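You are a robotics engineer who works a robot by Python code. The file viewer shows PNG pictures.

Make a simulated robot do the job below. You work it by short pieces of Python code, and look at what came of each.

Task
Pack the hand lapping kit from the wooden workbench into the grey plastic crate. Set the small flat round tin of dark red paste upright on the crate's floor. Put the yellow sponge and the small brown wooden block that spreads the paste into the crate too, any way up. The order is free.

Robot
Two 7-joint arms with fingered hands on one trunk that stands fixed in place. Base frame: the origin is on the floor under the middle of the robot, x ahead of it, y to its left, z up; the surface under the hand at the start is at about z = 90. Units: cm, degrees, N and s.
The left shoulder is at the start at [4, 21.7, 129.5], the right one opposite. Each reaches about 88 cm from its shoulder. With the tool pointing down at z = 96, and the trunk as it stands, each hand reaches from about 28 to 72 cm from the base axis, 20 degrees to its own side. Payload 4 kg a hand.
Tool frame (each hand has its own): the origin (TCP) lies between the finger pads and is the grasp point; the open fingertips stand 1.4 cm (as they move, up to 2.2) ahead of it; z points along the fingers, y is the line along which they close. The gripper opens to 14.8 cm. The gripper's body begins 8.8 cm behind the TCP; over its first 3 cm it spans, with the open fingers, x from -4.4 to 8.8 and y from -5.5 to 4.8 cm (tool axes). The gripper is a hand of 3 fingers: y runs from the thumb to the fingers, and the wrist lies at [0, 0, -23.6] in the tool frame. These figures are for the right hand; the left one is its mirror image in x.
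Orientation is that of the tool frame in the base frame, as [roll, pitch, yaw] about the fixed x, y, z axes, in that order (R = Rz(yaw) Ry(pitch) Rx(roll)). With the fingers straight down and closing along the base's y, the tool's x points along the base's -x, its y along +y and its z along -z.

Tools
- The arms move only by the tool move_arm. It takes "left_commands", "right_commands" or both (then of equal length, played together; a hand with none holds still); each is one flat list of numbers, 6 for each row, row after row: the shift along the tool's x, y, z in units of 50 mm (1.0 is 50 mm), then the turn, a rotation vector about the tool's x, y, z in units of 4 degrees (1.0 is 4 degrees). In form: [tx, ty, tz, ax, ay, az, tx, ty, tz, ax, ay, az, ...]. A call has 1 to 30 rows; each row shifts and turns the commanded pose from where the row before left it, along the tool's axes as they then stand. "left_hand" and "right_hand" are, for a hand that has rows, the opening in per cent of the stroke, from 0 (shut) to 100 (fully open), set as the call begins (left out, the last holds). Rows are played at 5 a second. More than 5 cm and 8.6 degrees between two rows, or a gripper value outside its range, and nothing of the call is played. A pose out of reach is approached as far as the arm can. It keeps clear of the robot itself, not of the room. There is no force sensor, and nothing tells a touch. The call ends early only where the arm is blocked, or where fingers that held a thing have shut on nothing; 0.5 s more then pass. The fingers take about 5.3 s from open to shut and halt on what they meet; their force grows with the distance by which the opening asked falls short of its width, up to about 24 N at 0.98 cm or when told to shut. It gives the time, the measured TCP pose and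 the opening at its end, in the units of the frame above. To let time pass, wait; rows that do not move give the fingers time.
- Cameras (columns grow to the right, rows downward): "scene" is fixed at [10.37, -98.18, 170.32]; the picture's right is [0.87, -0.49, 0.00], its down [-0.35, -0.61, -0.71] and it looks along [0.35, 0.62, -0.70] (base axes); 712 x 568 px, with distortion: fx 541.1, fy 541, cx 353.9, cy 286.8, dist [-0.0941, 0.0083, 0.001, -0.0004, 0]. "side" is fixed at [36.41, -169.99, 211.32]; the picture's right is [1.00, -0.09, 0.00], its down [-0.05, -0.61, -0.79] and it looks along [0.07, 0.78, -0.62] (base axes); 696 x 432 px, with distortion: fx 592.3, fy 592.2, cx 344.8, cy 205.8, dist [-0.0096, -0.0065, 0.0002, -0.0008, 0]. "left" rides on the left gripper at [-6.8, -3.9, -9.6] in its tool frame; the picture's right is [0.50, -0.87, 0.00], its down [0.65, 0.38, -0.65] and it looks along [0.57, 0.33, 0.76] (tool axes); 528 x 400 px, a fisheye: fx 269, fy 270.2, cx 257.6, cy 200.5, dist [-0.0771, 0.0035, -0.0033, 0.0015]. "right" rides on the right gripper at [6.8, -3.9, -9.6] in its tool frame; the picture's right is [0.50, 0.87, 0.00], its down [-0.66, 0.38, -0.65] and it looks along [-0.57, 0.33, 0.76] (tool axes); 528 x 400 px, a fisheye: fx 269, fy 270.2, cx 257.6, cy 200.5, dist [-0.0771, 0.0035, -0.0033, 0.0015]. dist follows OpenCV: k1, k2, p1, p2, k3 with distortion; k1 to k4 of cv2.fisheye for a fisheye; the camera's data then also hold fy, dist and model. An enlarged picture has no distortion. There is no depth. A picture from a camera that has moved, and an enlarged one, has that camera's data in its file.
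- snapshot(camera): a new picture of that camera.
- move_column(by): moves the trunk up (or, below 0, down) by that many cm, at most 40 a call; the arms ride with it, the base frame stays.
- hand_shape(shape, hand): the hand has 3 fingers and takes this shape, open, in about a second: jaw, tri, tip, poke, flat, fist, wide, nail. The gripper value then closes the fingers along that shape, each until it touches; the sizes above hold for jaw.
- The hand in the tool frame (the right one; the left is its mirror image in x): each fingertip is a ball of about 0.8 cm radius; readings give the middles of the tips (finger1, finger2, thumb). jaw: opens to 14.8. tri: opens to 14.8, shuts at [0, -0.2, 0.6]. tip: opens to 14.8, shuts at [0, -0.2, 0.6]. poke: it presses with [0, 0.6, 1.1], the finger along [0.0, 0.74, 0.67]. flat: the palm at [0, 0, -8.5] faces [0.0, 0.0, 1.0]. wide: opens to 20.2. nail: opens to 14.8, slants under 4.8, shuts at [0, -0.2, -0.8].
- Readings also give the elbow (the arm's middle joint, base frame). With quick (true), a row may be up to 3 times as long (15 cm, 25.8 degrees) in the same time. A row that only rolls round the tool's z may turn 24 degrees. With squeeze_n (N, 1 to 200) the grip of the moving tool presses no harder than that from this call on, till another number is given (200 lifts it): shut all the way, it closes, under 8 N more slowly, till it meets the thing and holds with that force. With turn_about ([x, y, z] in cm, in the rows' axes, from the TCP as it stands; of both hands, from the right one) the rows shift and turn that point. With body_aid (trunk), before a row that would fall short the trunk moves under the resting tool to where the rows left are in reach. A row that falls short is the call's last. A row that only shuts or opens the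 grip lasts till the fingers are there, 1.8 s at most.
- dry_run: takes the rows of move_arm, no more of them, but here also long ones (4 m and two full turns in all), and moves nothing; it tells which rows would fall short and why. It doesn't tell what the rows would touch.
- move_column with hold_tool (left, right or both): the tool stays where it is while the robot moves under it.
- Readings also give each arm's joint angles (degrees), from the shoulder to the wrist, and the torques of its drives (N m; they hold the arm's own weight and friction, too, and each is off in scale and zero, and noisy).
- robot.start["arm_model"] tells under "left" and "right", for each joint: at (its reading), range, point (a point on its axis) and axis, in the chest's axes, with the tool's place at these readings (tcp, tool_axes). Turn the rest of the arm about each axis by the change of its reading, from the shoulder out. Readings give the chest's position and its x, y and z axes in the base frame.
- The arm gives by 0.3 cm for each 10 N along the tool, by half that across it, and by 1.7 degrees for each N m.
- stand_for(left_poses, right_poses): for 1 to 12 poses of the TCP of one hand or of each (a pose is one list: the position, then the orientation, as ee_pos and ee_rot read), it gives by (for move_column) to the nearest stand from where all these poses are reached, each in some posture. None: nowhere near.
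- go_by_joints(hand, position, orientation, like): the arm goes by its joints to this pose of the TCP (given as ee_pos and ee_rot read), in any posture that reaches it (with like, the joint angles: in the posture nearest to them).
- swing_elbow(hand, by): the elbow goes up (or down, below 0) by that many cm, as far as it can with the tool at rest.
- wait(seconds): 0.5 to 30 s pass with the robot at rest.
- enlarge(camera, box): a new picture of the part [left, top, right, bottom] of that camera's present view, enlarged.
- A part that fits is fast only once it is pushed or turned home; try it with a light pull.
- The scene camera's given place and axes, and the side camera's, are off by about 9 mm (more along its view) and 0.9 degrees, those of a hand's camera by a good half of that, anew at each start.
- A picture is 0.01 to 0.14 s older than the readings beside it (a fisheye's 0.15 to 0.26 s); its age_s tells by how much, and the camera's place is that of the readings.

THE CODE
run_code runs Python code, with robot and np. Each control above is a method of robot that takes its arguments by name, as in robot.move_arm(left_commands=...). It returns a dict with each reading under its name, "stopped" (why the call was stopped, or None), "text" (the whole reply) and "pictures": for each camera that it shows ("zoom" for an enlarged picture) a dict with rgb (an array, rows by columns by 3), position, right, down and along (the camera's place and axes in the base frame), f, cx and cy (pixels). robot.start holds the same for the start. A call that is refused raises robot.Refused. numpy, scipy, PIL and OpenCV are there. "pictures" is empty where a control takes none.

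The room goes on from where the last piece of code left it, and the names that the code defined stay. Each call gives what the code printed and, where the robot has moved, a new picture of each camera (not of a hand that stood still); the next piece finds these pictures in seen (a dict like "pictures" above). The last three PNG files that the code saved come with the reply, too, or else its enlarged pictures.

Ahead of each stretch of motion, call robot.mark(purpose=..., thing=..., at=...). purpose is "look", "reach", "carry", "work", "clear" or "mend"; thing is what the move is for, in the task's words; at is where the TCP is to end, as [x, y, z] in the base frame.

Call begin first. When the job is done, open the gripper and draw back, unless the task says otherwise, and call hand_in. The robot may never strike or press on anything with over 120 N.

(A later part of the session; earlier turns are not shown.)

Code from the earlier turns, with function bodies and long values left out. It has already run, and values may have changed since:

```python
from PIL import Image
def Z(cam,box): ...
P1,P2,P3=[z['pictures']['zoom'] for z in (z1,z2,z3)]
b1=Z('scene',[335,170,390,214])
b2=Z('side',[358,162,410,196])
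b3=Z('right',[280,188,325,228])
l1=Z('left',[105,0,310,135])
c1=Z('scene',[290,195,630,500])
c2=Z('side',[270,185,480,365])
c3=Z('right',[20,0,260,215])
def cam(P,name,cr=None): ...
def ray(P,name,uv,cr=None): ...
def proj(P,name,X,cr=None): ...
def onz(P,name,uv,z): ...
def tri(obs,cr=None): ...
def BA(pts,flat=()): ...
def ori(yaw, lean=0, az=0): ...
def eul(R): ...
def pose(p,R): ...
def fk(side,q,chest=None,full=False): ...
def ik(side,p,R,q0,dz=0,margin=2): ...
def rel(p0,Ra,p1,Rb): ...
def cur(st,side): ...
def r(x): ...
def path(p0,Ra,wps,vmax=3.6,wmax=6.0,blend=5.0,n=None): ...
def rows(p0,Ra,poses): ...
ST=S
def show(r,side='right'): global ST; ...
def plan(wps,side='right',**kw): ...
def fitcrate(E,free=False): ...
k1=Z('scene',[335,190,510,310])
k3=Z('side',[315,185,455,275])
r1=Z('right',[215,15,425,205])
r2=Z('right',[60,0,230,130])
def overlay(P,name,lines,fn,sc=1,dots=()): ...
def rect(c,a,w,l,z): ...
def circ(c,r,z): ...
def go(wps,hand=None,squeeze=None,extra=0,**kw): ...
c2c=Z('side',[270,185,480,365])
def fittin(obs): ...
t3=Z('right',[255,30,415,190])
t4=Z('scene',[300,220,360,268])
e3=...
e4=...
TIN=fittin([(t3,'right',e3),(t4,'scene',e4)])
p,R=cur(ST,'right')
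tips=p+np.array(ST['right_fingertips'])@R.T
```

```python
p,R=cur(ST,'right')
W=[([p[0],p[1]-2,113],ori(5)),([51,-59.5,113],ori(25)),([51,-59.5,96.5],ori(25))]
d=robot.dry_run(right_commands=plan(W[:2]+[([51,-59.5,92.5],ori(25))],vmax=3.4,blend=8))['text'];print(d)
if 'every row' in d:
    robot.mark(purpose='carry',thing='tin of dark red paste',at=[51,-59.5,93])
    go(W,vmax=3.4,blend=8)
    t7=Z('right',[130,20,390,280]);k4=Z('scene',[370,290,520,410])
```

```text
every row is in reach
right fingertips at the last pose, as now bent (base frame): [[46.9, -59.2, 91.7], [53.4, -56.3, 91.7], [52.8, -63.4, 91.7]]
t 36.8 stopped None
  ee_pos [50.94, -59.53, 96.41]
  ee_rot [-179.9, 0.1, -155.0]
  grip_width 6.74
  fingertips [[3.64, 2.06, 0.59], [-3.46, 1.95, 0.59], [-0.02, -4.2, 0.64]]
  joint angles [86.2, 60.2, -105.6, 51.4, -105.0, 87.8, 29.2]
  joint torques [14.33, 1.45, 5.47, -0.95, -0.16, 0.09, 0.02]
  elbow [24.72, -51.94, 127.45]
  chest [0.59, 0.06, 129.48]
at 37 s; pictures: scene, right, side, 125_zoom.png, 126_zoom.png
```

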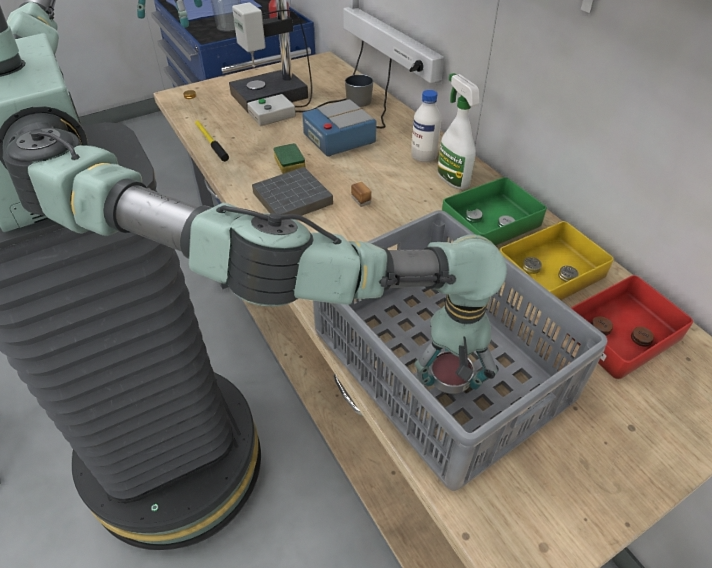

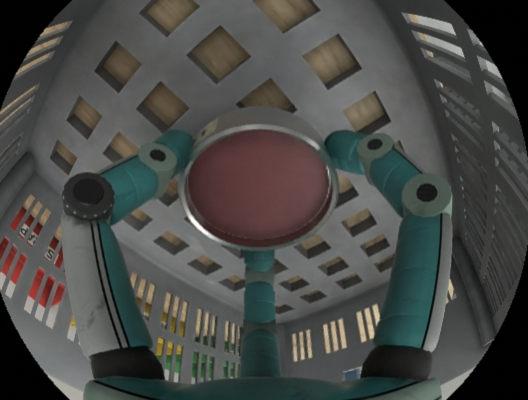

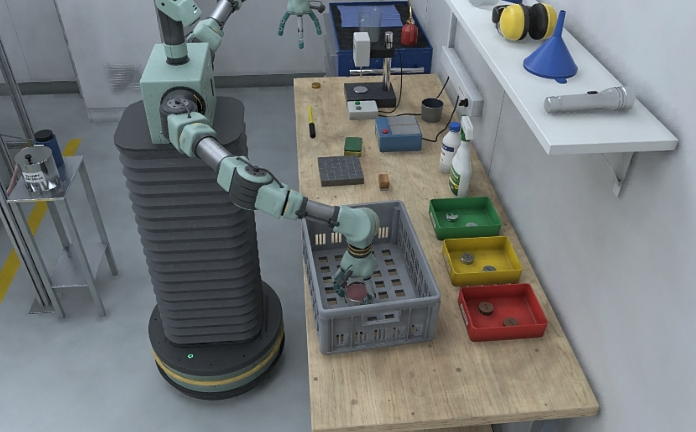

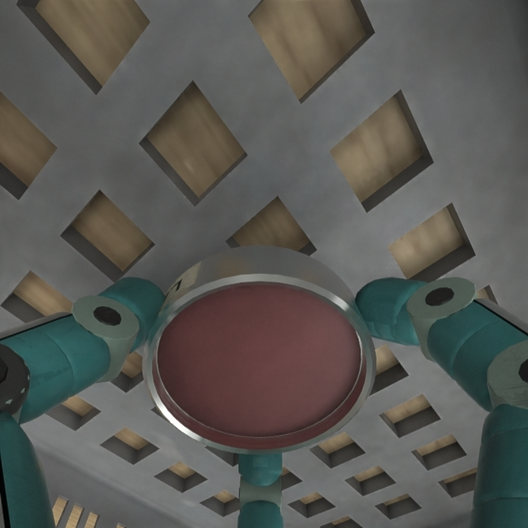

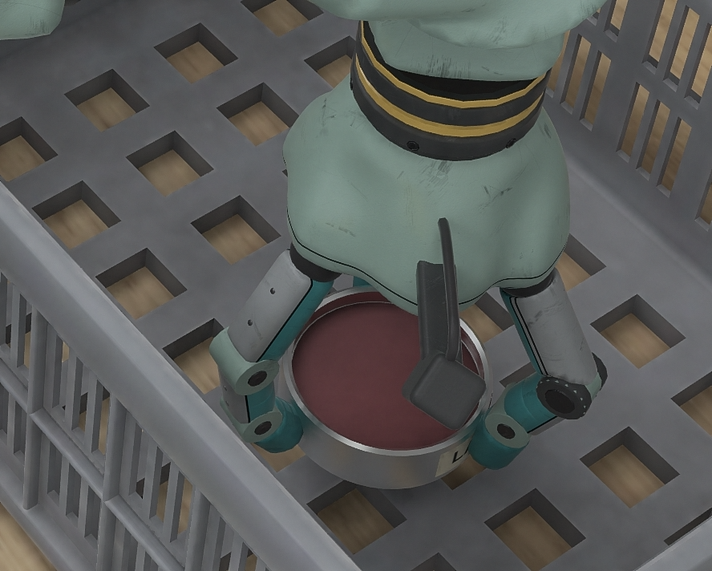

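```python
a=[onz(c2c,'side',uv,91.2) for uv in [(222,179),(374,162),(243,280),(407,260)]];print(np.linalg.norm(a[1]-a[0])/4,np.linalg.norm(a[2]-a[0])/4)
for z in (90.8,91.0,91.2,91.4):
    f=lambda uv:onz(t7,'right',uv,z)
    print(z,[round(float(np.linalg.norm(f(u)-f(v))),2) for u,v in [((193,80),(100,189)),((138,143),(60,235)),((138,143),(247,15)),((247,154),(375,32)),((195,206),(97,94)),((193,80),(278,195)),((366,212),(301,103)),((434,163),(375,32))]])
```

```text
4.79970632214933 4.2676847268649665
90.8 [4.96, 4.93, 4.98, 4.99, 4.41, 4.4, 4.39, 4.45]
91.0 [4.89, 4.86, 4.92, 4.93, 4.35, 4.34, 4.33, 4.39]
91.2 [4.83, 4.8, 4.85, 4.86, 4.29, 4.28, 4.28, 4.33]
91.4 [4.76, 4.73, 4.79, 4.8, 4.23, 4.22, 4.22, 4.27]
at 37 s; pictures: none, as the robot has not moved
```

```python
go([([50.95,-59.53,92.9],ori(25))],vmax=1.0)
t8=Z('right',[130,20,390,280]);k5=Z('scene',[370,290,520,410])
```

```text
t 38.5 stopped None
  ee_pos [51.03, -59.61, 92.95]
  ee_rot [-179.9, 0.0, -155.0]
  grip_width 6.74
  fingertips [[3.64, 2.06, 0.59], [-3.46, 1.95, 0.59], [-0.02, -4.2, 0.64]]
  joint angles [80.9, 58.4, -104.0, 47.9, -102.6, 83.5, 29.1]
  joint torques [13.46, 1.73, 5.4, -1.4, 0.03, -0.07, 0.04]
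  elbow [25.08, -51.36, 125.42]
  chest [0.59, 0.06, 129.48]
at 39 s; pictures: scene, right, side, 130_zoom.png, 131_zoom.png
```

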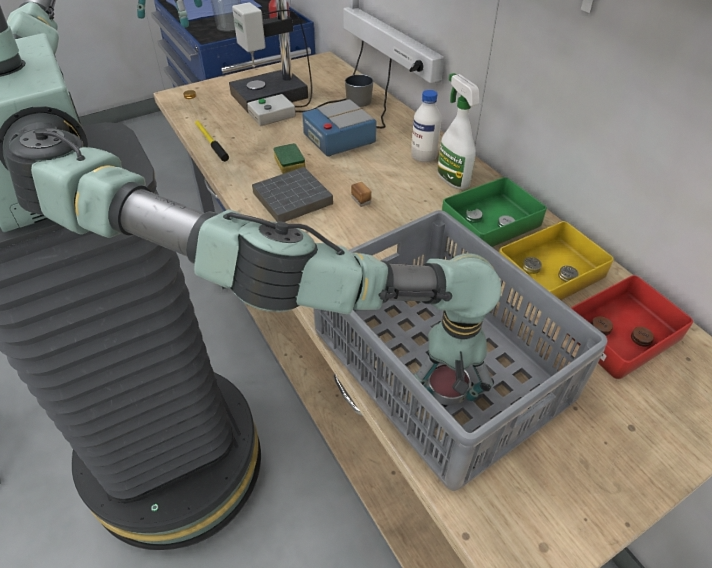

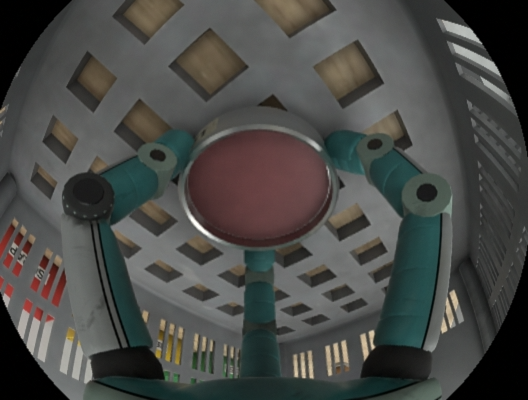

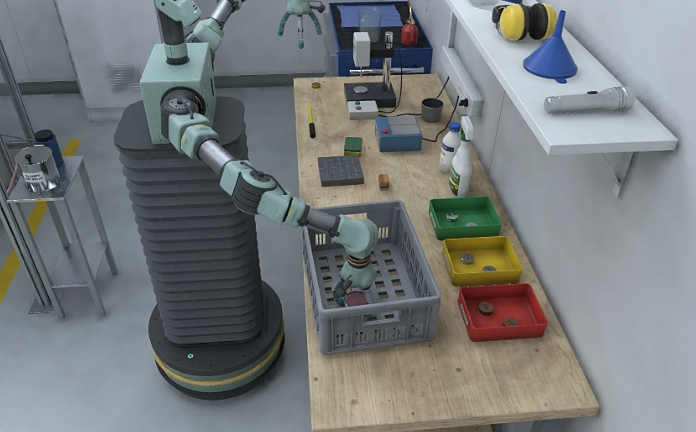

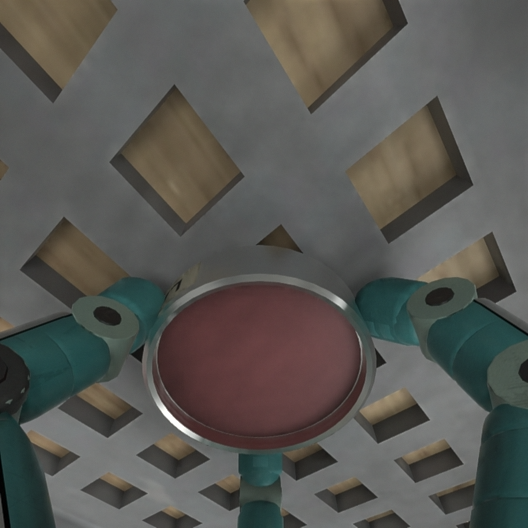

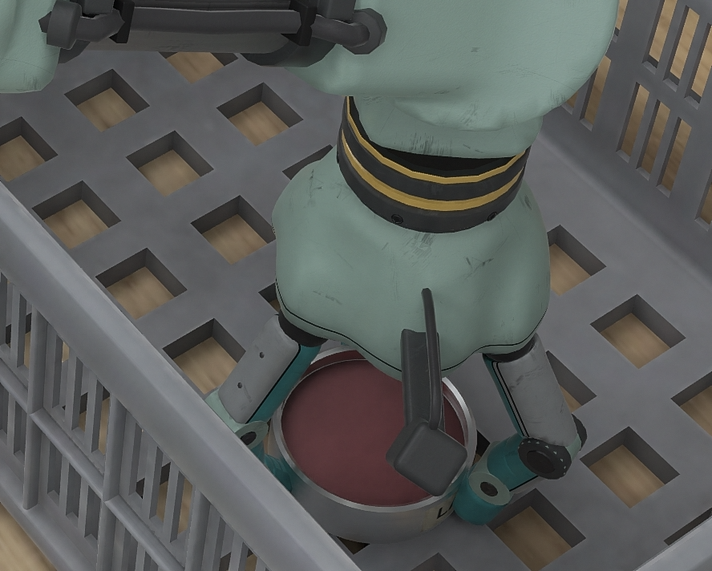

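```python
B=np.array([tri([(b1,'scene',a),(b2,'side',b),(b3,'right',c)])[0] for a,b,c in [((212,195),(281,156),(351,300)),((342,148),(391,152),(298,354)),((470,272),(415,250),(186,302)),((335,318),(300,255),(240,250))]])
print(B,B.mean(0));BC=B.mean(0)
RB=ori(0,7,16)
GB=np.array([BC[0],BC[1]-.5,92.1])-.6*RB[:,2];print(GB)
pre=GB-4*RB[:,2]+[0,0,10]
W=[([51,-58.5,113],ori(22)),([60,-22,113],ori(6,4,16)),(pre,RB)]
d=robot.dry_run(right_commands=plan(W,vmax=3.8,blend=8)+[0,0,.85,0,0,0])['text'];print(d)
if 'every row' in d:
    robot.mark(purpose='clear',thing='tin of dark red paste',at=[51,-59.5,93])
    show(robot.move_arm(right_commands=[0.]*6,right_hand=62))
    t9=Z('right',[130,20,390,280])
    robot.mark(purpose='reach',thing='small brown wooden block',at=[float(v) for v in GB])
    go(W,vmax=3.8,blend=8)
    k6=Z('scene',[370,290,520,410])
```

```text
[[64.5  -1.5  93.99]
 [67.52 -1.37 93.9 ]
 [67.43 -6.19 93.98]
 [64.42 -6.21 94.07]] [65.97 -3.82 93.98]
[65.9  -4.34 92.7 ]
every row is in reach
right fingertips at the last pose, as now bent (base frame): [[62.3, -2.2, 101.7], [69.4, -2.3, 102.5], [65.9, -8.5, 101.9]]
t 39.8 stopped None
  ee_pos [51.07, -59.61, 92.9]
  ee_rot [-179.9, 0.1, -155.0]
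  grip_width 9.11
  fingertips [[4.57, 2.75, 0.58], [-4.57, 2.66, 0.6], [-0.04, -5.31, 0.57]]
  joint angles [80.8, 58.2, -103.9, 47.6, -102.5, 83.4, 28.9]
  joint torques [14.19, 3.02, 4.77, -1.11, -0.09, 0.01, -0.03]
  elbow [25.36, -51.15, 125.4]
  chest [0.57, 0.08, 129.48]
t 45.9 stopped None
  ee_pos [65.38, -4.47, 106.75]
  ee_rot [178.0, 6.6, -179.8]
  grip_width 9.12
  fingertips [[4.65, 2.67, 0.57], [-4.57, 2.66, 0.6], [-0.04, -5.31, 0.57]]
  joint angles [92.9, 7.6, -94.3, 53.8, -119.1, 98.8, 105.7]
  joint torques [19.62, 0.64, 5.91, -0.01, -0.08, -0.09, -0.04]
  elbow [40.77, -23.6, 131.12]
  chest [0.62, 0.16, 129.33]
at 46 s; pictures: scene, right, side, 135_zoom.png, 138_zoom.png
```

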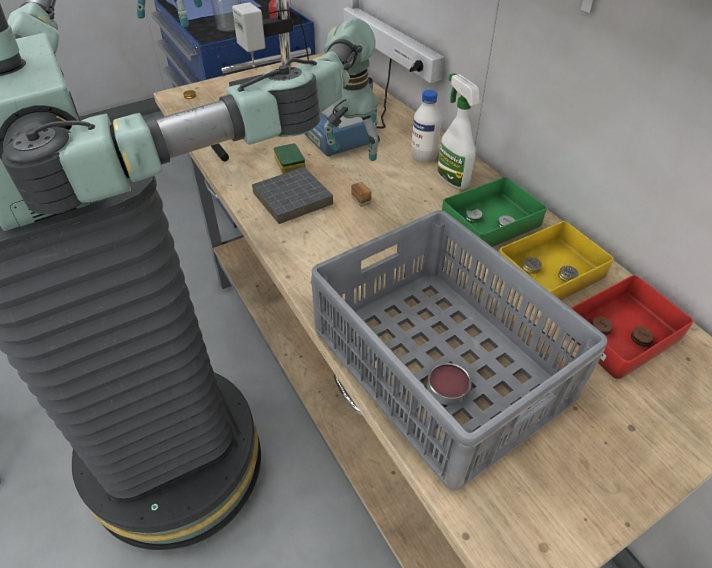

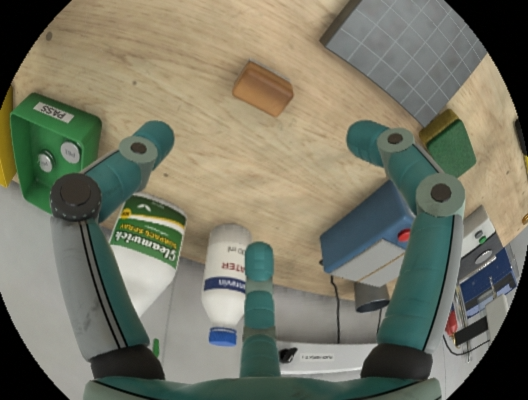

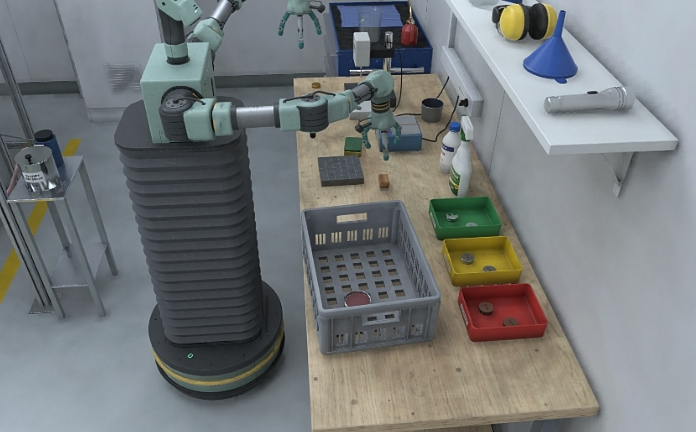

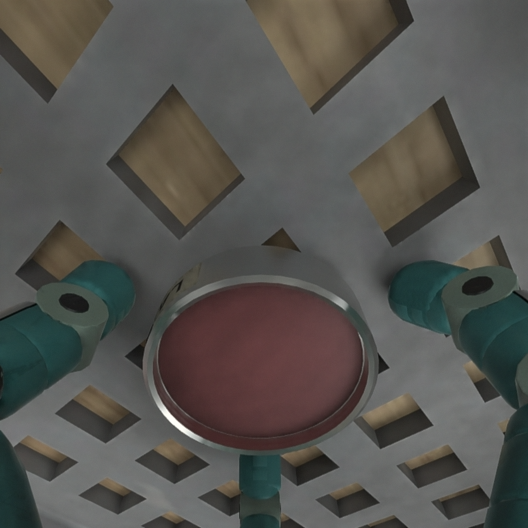

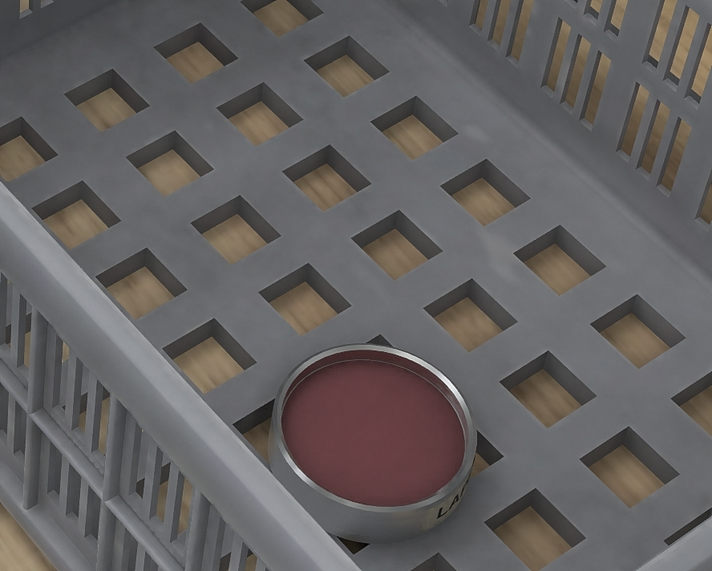

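```python
b4=Z('right',[210,40,320,140]);s4=Z('right',[400,85,500,195])
overlay(b4,'right',[list(B)+[B[0]]],'a.png')
SP=np.array([tri([(P1,'scene',a),(P2,'side',b),(P3,'right',c),(l1,'left',d)])[0] for a,b,c,d in [((165,72),(289,67),(461,380),(189,425)),((256,55),(357,68),(407,414),(142,359)),((299,128),(355,120),(353,372),(226,315)),((203,146),(284,119),(409,338),(268,385))]]);print(SP)
overlay(s4,'right',[list(SP)+[SP[0]]],'b.png')
show(robot.move_column(by=-10))
b5=Z('right',[150,40,370,260]);overlay(b5,'right',[list(B)+[B[0]],[[x,y,90] for x,y,z in list(B)+[B[0]]]],'c.png')
```

```text
[[55.23 25.26 93.43]
 [61.55 24.29 93.51]
 [60.25 15.21 93.15]
 [53.92 16.01 93.3 ]]
t 47.9 stopped None
  ee_pos [65.37, -4.58, 96.7]
  ee_rot [178.0, 6.6, -179.8]
  grip_width 9.12
  fingertips [[4.65, 2.67, 0.57], [-4.57, 2.66, 0.6], [-0.04, -5.31, 0.57]]
  joint angles [92.7, 7.6, -94.1, 53.7, -119.3, 98.9, 105.6]
  joint torques [19.09, -0.49, 5.44, -0.36, -0.11, -0.16, -0.11]
  elbow [40.59, -23.53, 121.08]
  chest [0.51, 0.25, 119.46]
at 48 s; pictures: scene, right, left, side, a.png, b.png, c.png
```

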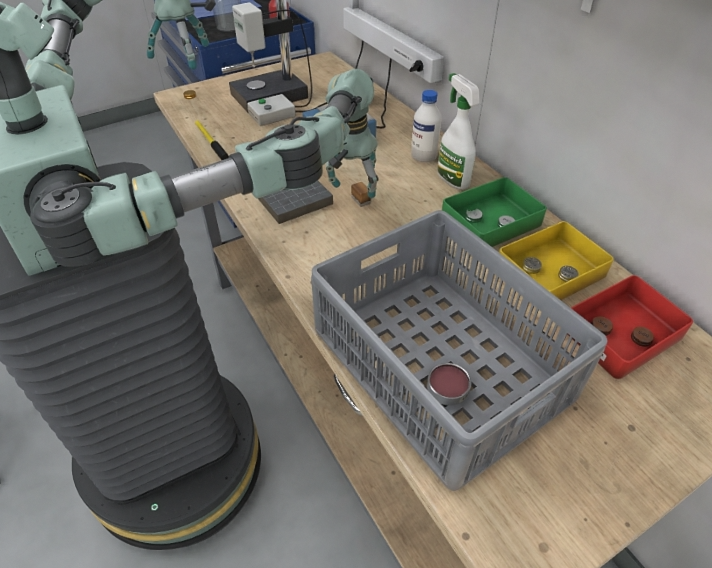

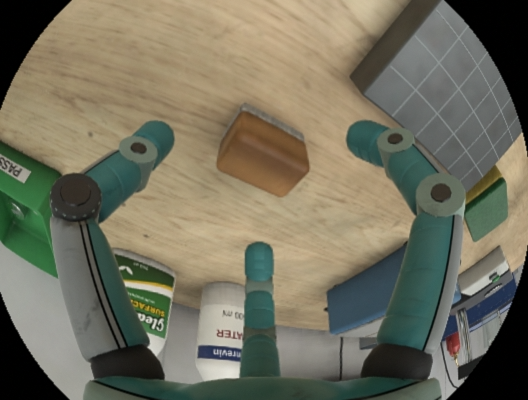

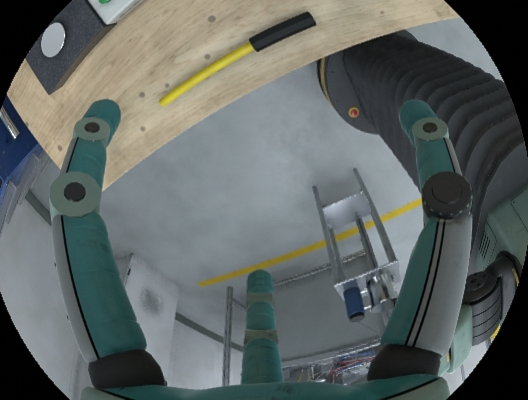

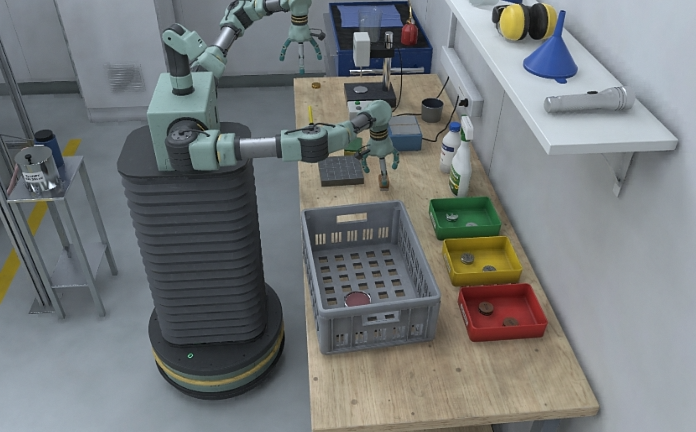

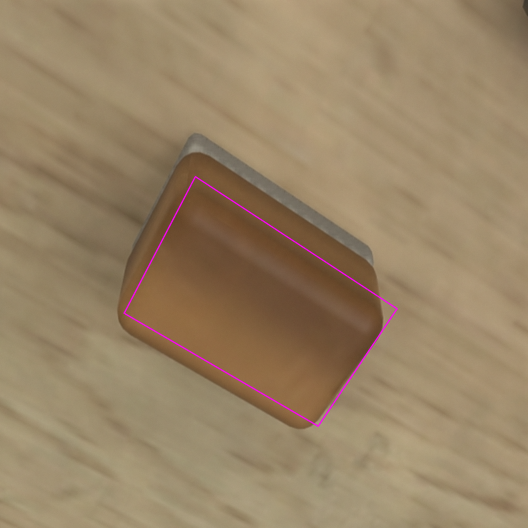

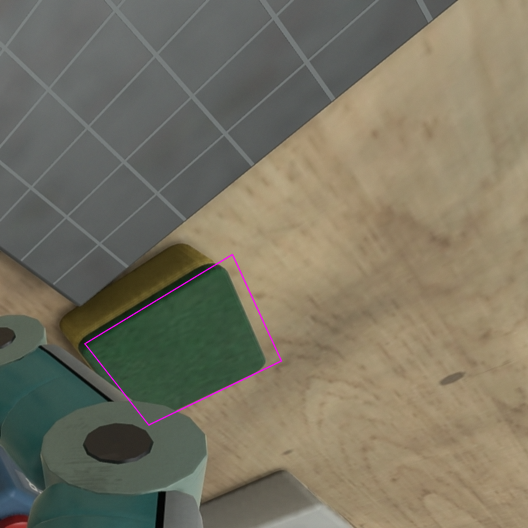

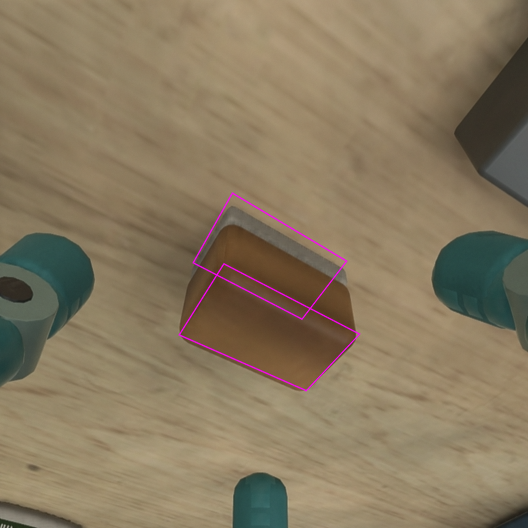

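```python
GB=np.array([66.1,-4.38,92.8])
robot.mark(purpose='reach',thing='small brown wooden block',at=[float(v) for v in GB])
r=go([(GB,RB)],hand=42,vmax=1.2)
if r:
    b6=Z('right',[150,40,370,260])
    show(robot.move_arm(right_commands=[0.]*6,right_hand=17,squeeze_n=10))
    b7=Z('right',[150,40,370,260]);b8=Z('scene',[330,165,395,217])
```

```text
t 49.6 stopped None
  ee_pos [65.99, -4.5, 93.05]
  ee_rot [178.0, 6.7, 179.9]
  grip_width 6.26
  fingertips [[3.43, 1.9, 0.58], [-3.47, 2.01, 0.58], [-0.02, -3.95, 0.63]]
  joint angles [88.9, 6.0, -94.3, 50.0, -120.1, 95.0, 105.8]
  joint torques [19.29, -0.39, 5.53, -0.04, -0.15, -0.14, -0.06]
  elbow [40.42, -22.28, 118.67]
  chest [0.55, 0.28, 119.46]
t 51.1 stopped None
  ee_pos [65.98, -4.51, 93.02]
  ee_rot [178.0, 6.7, 179.9]
  grip_width 3.64
  fingertips [[2.24, 0.98, 0.48], [-2.09, 1.09, 0.55], [-0.01, -2.11, 0.34]]
  joint angles [88.8, 6.0, -94.3, 50.0, -120.1, 95.0, 105.8]
  joint torques [19.89, 0.15, 5.39, 0.07, -0.07, -0.09, -0.05]
  elbow [40.42, -22.28, 118.67]
  chest [0.54, 0.26, 119.46]
at 51 s; pictures: scene, right, side, 147_zoom.png, 149_zoom.png, 150_zoom.png
```

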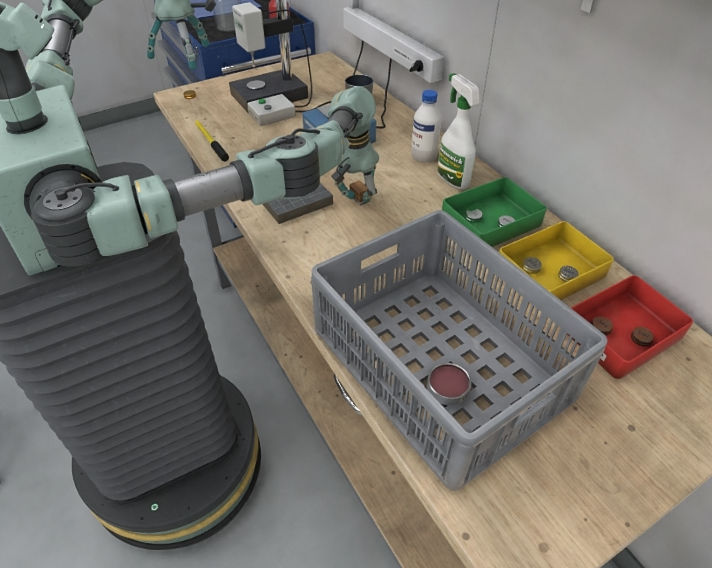

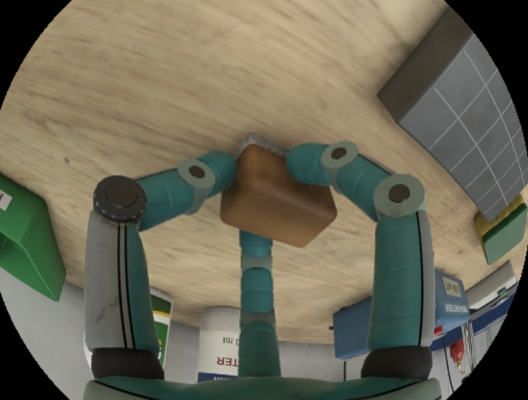

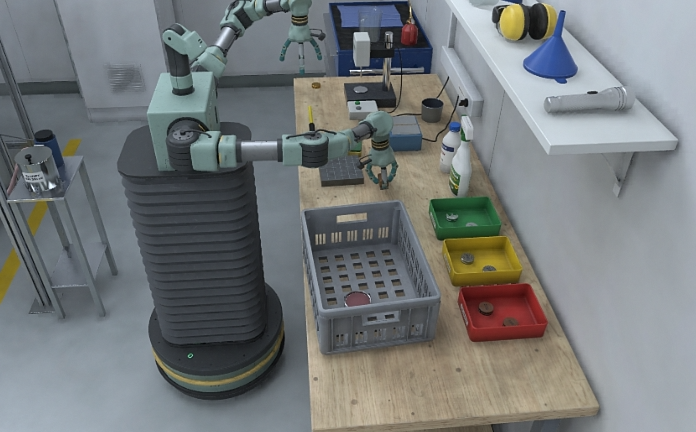

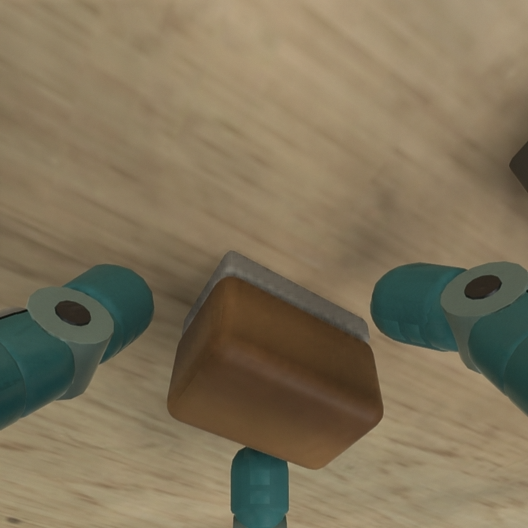

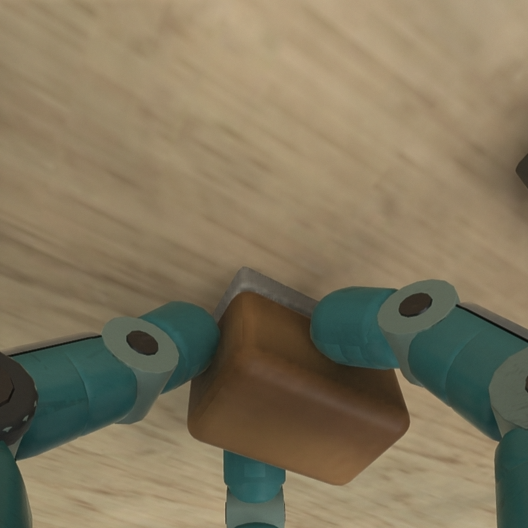

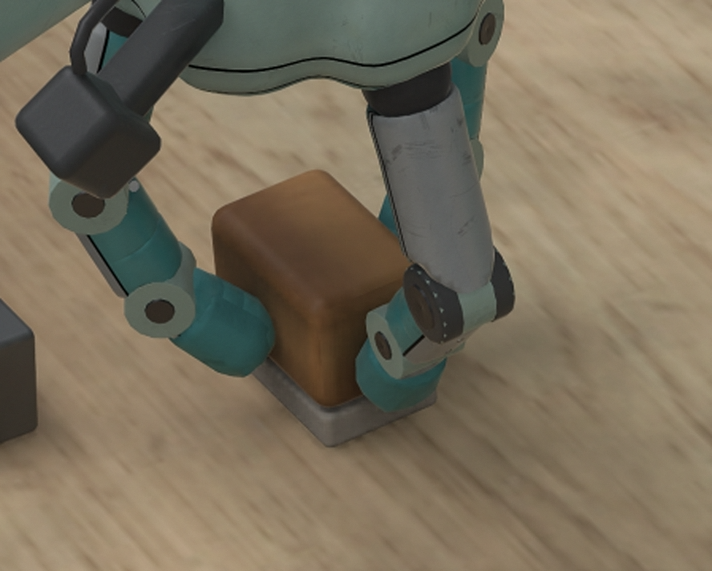

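```python
W=[([62.5,-8,114.5],RB),([56.5,-50,114.5],RB),([58.7,-54,101],RB),([58.7,-54,96],RB)]
d=robot.dry_run(right_commands=plan(W,vmax=3.7,blend=8)+[0,0,.4,0,0,0])['text'];print(d)
if 'every row' in d:
    robot.mark(purpose='carry',thing='small brown wooden block',at=[58.7,-54,94.2])
    go(W,vmax=3.7,blend=8)
    b9=Z('right',[150,40,370,260]);k7=Z('scene',[420,260,570,380])
```

```text
every row is in reach
right fingertips at the last pose, as now bent (base frame): [[56.7, -52.7, 92.9], [60.9, -52.7, 93.4], [58.8, -55.8, 93.2]]
t 57.6 stopped None
  ee_pos [58.53, -53.84, 95.76]
  ee_rot [178.0, 6.8, 179.8]
  grip_width 3.57
  fingertips [[2.28, 1.11, 0.38], [-2.03, 1.09, 0.45], [0.0, -2.02, 0.41]]
  joint angles [94.8, 54.0, -101.5, 49.9, -108.8, 94.8, 56.6]
  joint torques [15.73, -1.48, 5.44, -0.26, -0.06, -0.08, -0.01]
  elbow [27.84, -49.5, 120.74]
  chest [0.43, -0.02, 119.44]
at 58 s; pictures: scene, right, side, 155_zoom.png, 156_zoom.png
```

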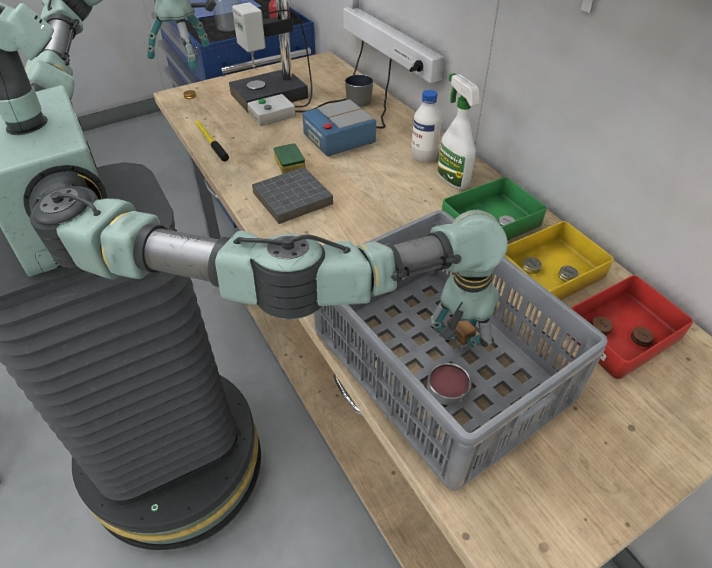

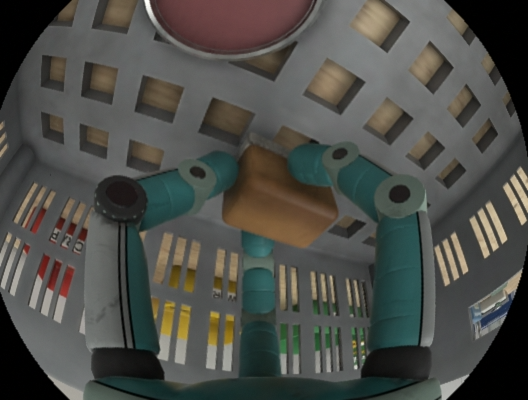

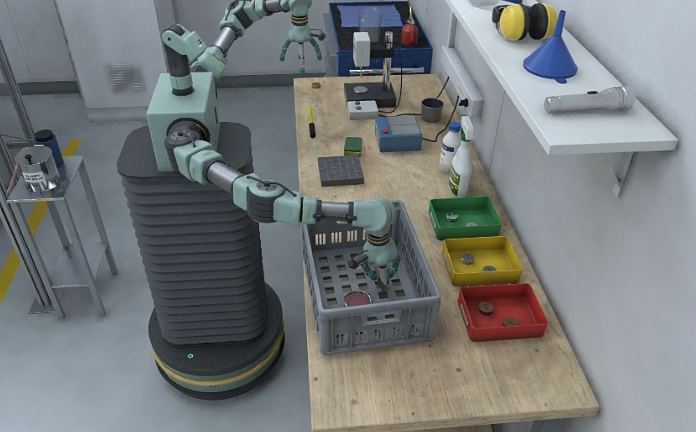

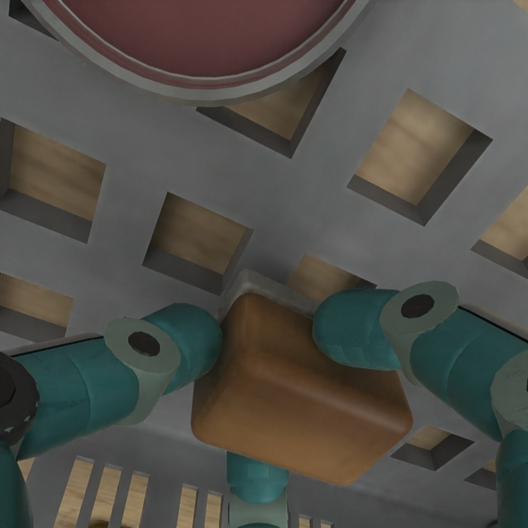

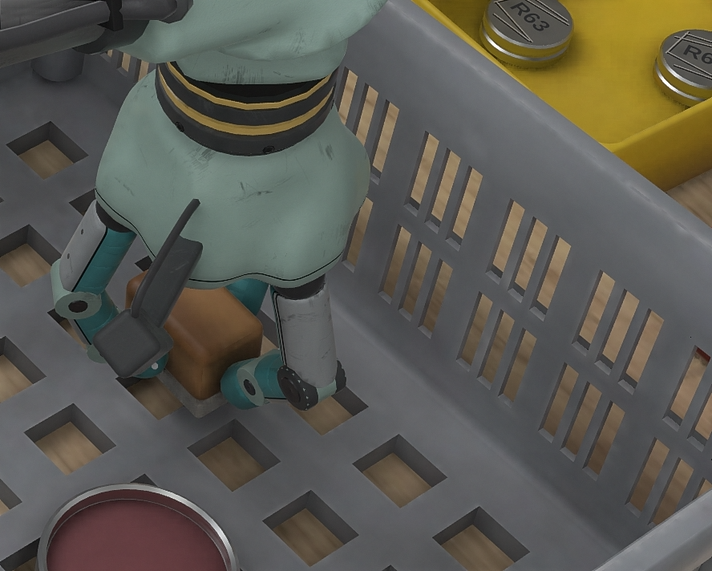

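```python
r=go([([58.7,-53.9,94.1],RB)],vmax=1.0)
if r:
    robot.mark(purpose='clear',thing='small brown wooden block',at=[58.7,-53.9,94.1])
    show(robot.move_arm(right_commands=[0.]*6,right_hand=42))
    k8=Z('scene',[420,260,570,380])
SC=np.array([57.85,20.2]);SA=np.radians(81.8);ul=np.array([np.cos(SA),np.sin(SA)]);us=np.array([ul[1],-ul[0]])
def tipsat(r): return np.array([[.866*r,.5*r,.6],[-.866*r,.5*r,.6],[0,-r,.6]])
def sgrasp(lean,az,yaw=51.8,low=91.0,ro=5.7):
    R=ori(yaw,lean,az)
    c=np.r_[SC+ul*.85,0]; p=c-.6*R[:,2]
    p[2]+=low-(p+tipsat(ro)@R.T)[:,2].min()
    return p,R
def insp(p,R,r):
    T=p+tipsat(r)@R.T; return np.c_[(T[:,:2]-SC)@us,(T[:,:2]-SC)@ul,T[:,2]]
for lean,az in ((15,58),(16,58),(17,58),(18,58),(19,56),(20,55)):
    GS,RS=sgrasp(lean,az)
    W=[([56.5,-51,113],ori(3,8,20)),([57.5,-22,113],ori(22,12,40)),(GS-10*RS[:,2],RS),(GS-4.5*RS[:,2],RS)]
    Rw=plan(W,vmax=4.3,blend=8,n=29)
    print(lean,az,GS,np.linalg.norm(np.array(Rw).reshape(-1,6)[:,:3],axis=1).max(),insp(GS,RS,4.5).round(2).tolist(),robot.dry_run(right_commands=Rw+[0,0,.9,0,0,0])['text'])
```

```text
t 58.9 stopped None
  ee_pos [58.72, -53.82, 94.06]
  ee_rot [178.0, 6.8, 179.8]
  grip_width 3.57
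  fingertips [[2.28, 1.11, 0.38], [-2.03, 1.09, 0.45], [0.0, -2.02, 0.41]]
  joint angles [92.6, 53.4, -100.8, 48.8, -108.0, 92.8, 56.7]
  joint torques [14.6, -1.39, 5.36, -0.86, 0.12, -0.13, -0.07]
  elbow [28.04, -49.09, 120.08]
  chest [0.43, -0.02, 119.44]
t 60.3 stopped None
  ee_pos [58.71, -53.81, 94.02]
  ee_rot [178.0, 6.8, 179.8]
  grip_width 6.06
  fingertips [[3.31, 1.97, 0.59], [-3.29, 1.89, 0.61], [0.03, -3.76, 0.6]]
  joint angles [92.6, 53.4, -100.8, 48.8, -108.0, 92.8, 56.8]
  joint torques [15.53, -0.4, 5.55, -0.91, -0.03, -0.06, -0.04]
  elbow [28.04, -49.09, 120.08]
  chest [0.42, -0.02, 119.44]
15 58 [57.89 20.91 92.77] 0.74511557337074 [[-3.85, -1.29, 91.25], [-0.06, 5.22, 93.26], [3.9, -1.38, 92.06]] every row is in reach
right fingertips at the last pose, as now bent (base frame): [[54.6, 19.7, 91.3], [58.5, 24.7, 93.0], [61.1, 18.6, 92.0]]
16 58 [57.88 20.9  92.84] 0.7439425504352981 [[-3.84, -1.27, 91.27], [-0.06, 5.2, 93.4], [3.9, -1.38, 92.13]] every row is in reach
right fingertips at the last pose, as now bent (base frame): [[54.5, 19.7, 91.3], [58.4, 24.7, 93.1], [61.0, 18.6, 92.1]]
17 58 [57.88 20.89 92.92] 0.7427837391869634 [[-3.83, -1.25, 91.28], [-0.07, 5.19, 93.55], [3.91, -1.38, 92.2]] every row is in reach
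right fingertips at the last pose, as now bent (base frame): [[54.6, 19.7, 91.4], [58.5, 24.6, 93.3], [61.1, 18.6, 92.2]]
18 58 [57.87 20.88 92.99] 0.7416395084142137 [[-3.83, -1.24, 91.3], [-0.08, 5.17, 93.69], [3.91, -1.38, 92.27]] every row is in reach
right fingertips at the last pose, as now bent (base frame): [[54.6, 19.7, 91.4], [58.5, 24.6, 93.4], [61.1, 18.6, 92.2]]
19 56 [57.86 20.88 93.1 ] 0.7409566914529455 [[-3.81, -1.22, 91.32], [-0.1, 5.15, 93.85], [3.9, -1.38, 92.43]] every row is in reach
right fingertips at the last pose, as now bent (base frame): [[54.6, 19.7, 91.4], [58.5, 24.6, 93.6], [61.1, 18.6, 92.4]]
20 55 [57.85 20.87 93.2 ] 0.7401148663992472 [[-3.79, -1.2, 91.34], [-0.11, 5.13, 94.0], [3.9, -1.39, 92.55]] every row is in reach
right fingertips at the last pose, as now bent (base frame): [[54.7, 19.7, 91.5], [58.5, 24.6, 93.7], [61.2, 18.6, 92.5]]
at 60 s; pictures: scene, right, side, 161_zoom.png
```

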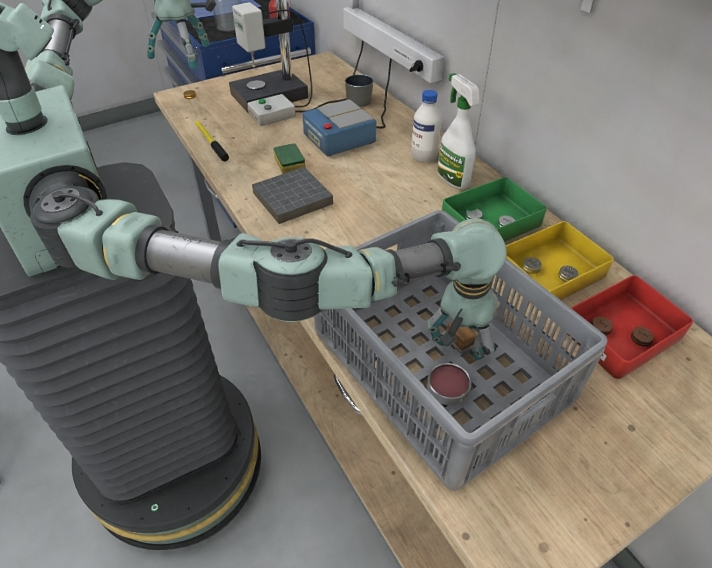

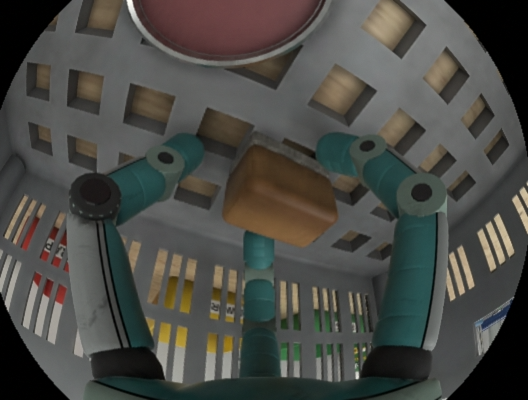

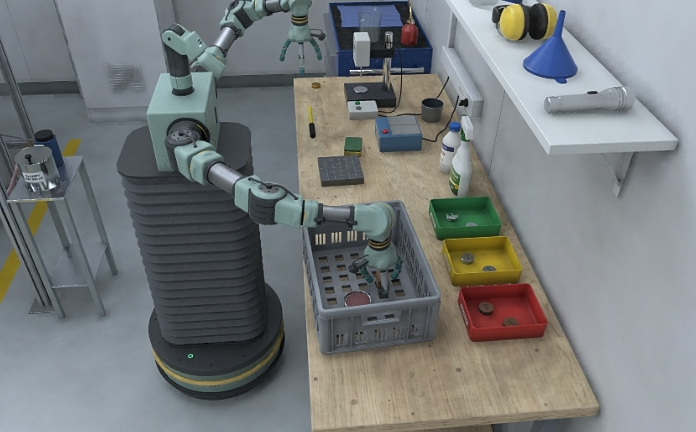

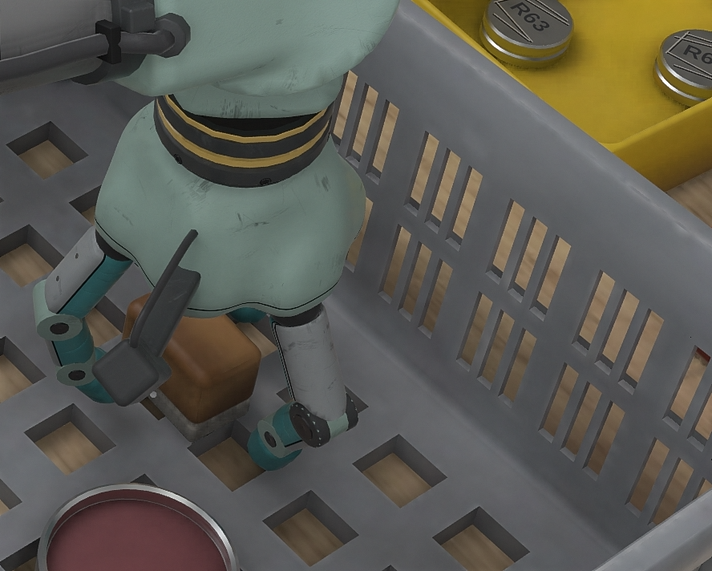

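```python
GS,RS=sgrasp(16,58)
W=[([56.5,-52.5,113.5],ori(3,8,20)),([57.5,-20,113.5],ori(22,12,40)),(GS-10*RS[:,2],RS),(GS-4.5*RS[:,2],RS)]
robot.mark(purpose='reach',thing='yellow sponge',at=[float(v) for v in GS])
go(W,hand=70,vmax=4.3,blend=8,n=30)
s5=Z('right',[130,20,390,280]);overlay(s5,'right',[rect(SC,-8.2,6.4,9.25,93.2),rect(SC,-8.2,6.4,9.25,90)],'a.png')
Image.fromarray(Z('side',[300,100,400,180])['rgb']).save('b.png')
```

```text
t 67.6 stopped None
  ee_pos [57.29, 19.73, 97.07]
  ee_rot [178.2, 15.9, -128.7]
  grip_width 10.09
  fingertips [[5.09, 2.88, 0.62], [-5.09, 2.94, 0.54], [0.01, -5.96, 0.55]]
  joint angles [91.5, -14.2, -91.6, 50.4, -115.2, 87.1, 77.9]
  joint torques [18.21, 0.66, 5.9, 0.15, -0.04, -0.22, -0.01]
  elbow [38.62, -9.78, 120.17]
  chest [0.56, 0.42, 119.5]
at 68 s; pictures: scene, right, side, a.png, b.png
```

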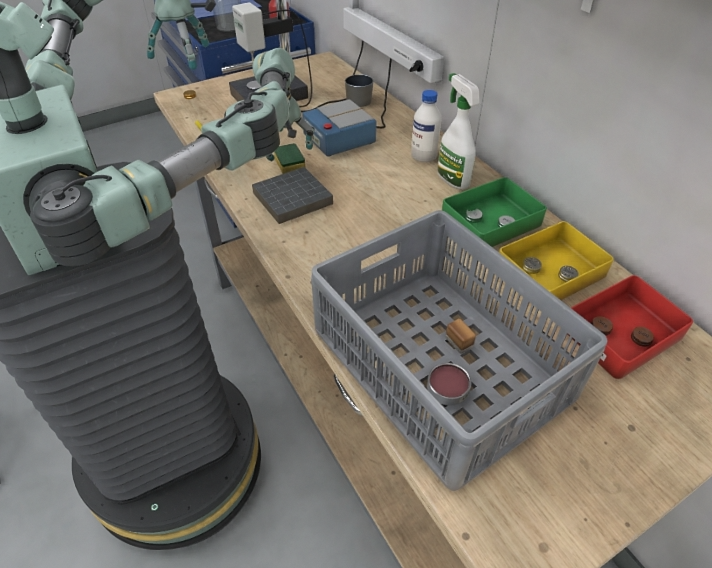

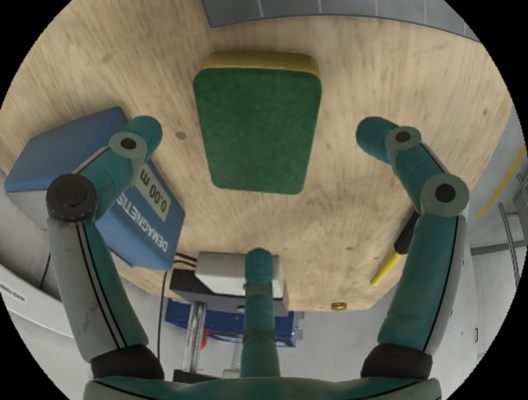

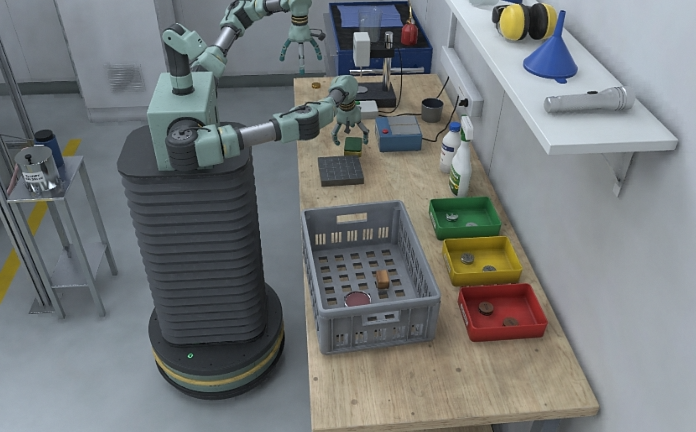

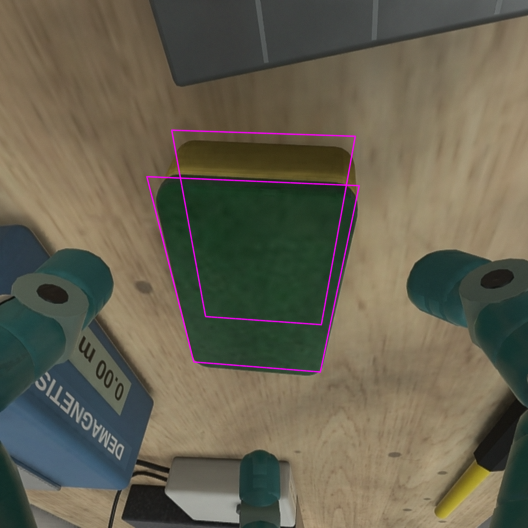

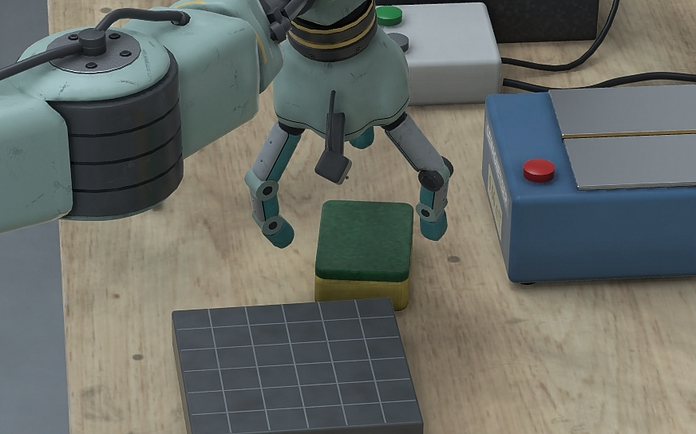

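```python
GS2=GS+[-.03,.2,0]
robot.mark(purpose='reach',thing='yellow sponge',at=[float(v) for v in GS2])
r=go([(GS2,RS)],vmax=1.2)
s6=Z('right',[130,20,390,280]);s7=Z('scene',[255,120,325,180]);s8=Z('side',[325,120,385,165])
p,R=cur(ST,'right');print(insp(p,R,5.85),insp(p,R,4.4))
```

```text
t 69.4 stopped None
  ee_pos [57.86, 21.21, 92.95]
  ee_rot [178.3, 15.7, -128.3]
  grip_width 10.09
  fingertips [[5.09, 2.88, 0.62], [-5.09, 2.94, 0.54], [0.01, -5.96, 0.55]]
  joint angles [87.0, -18.6, -92.8, 41.6, -115.3, 83.6, 74.3]
  joint torques [17.08, -1.31, 4.65, 0.21, -0.15, -0.3, -0.02]
  elbow [37.57, -7.58, 118.0]
  chest [0.56, 0.44, 119.5]
[[-5.06 -1.62 91.09]
 [-0.16  6.82 93.83]
 [ 5.01 -1.74 92.21]] [[-3.82 -0.94 91.4 ]
 [-0.14  5.41 93.47]
 [ 3.75 -1.02 92.25]]
at 69 s; pictures: scene, right, side, 176_zoom.png, 177_zoom.png, 178_zoom.png
```

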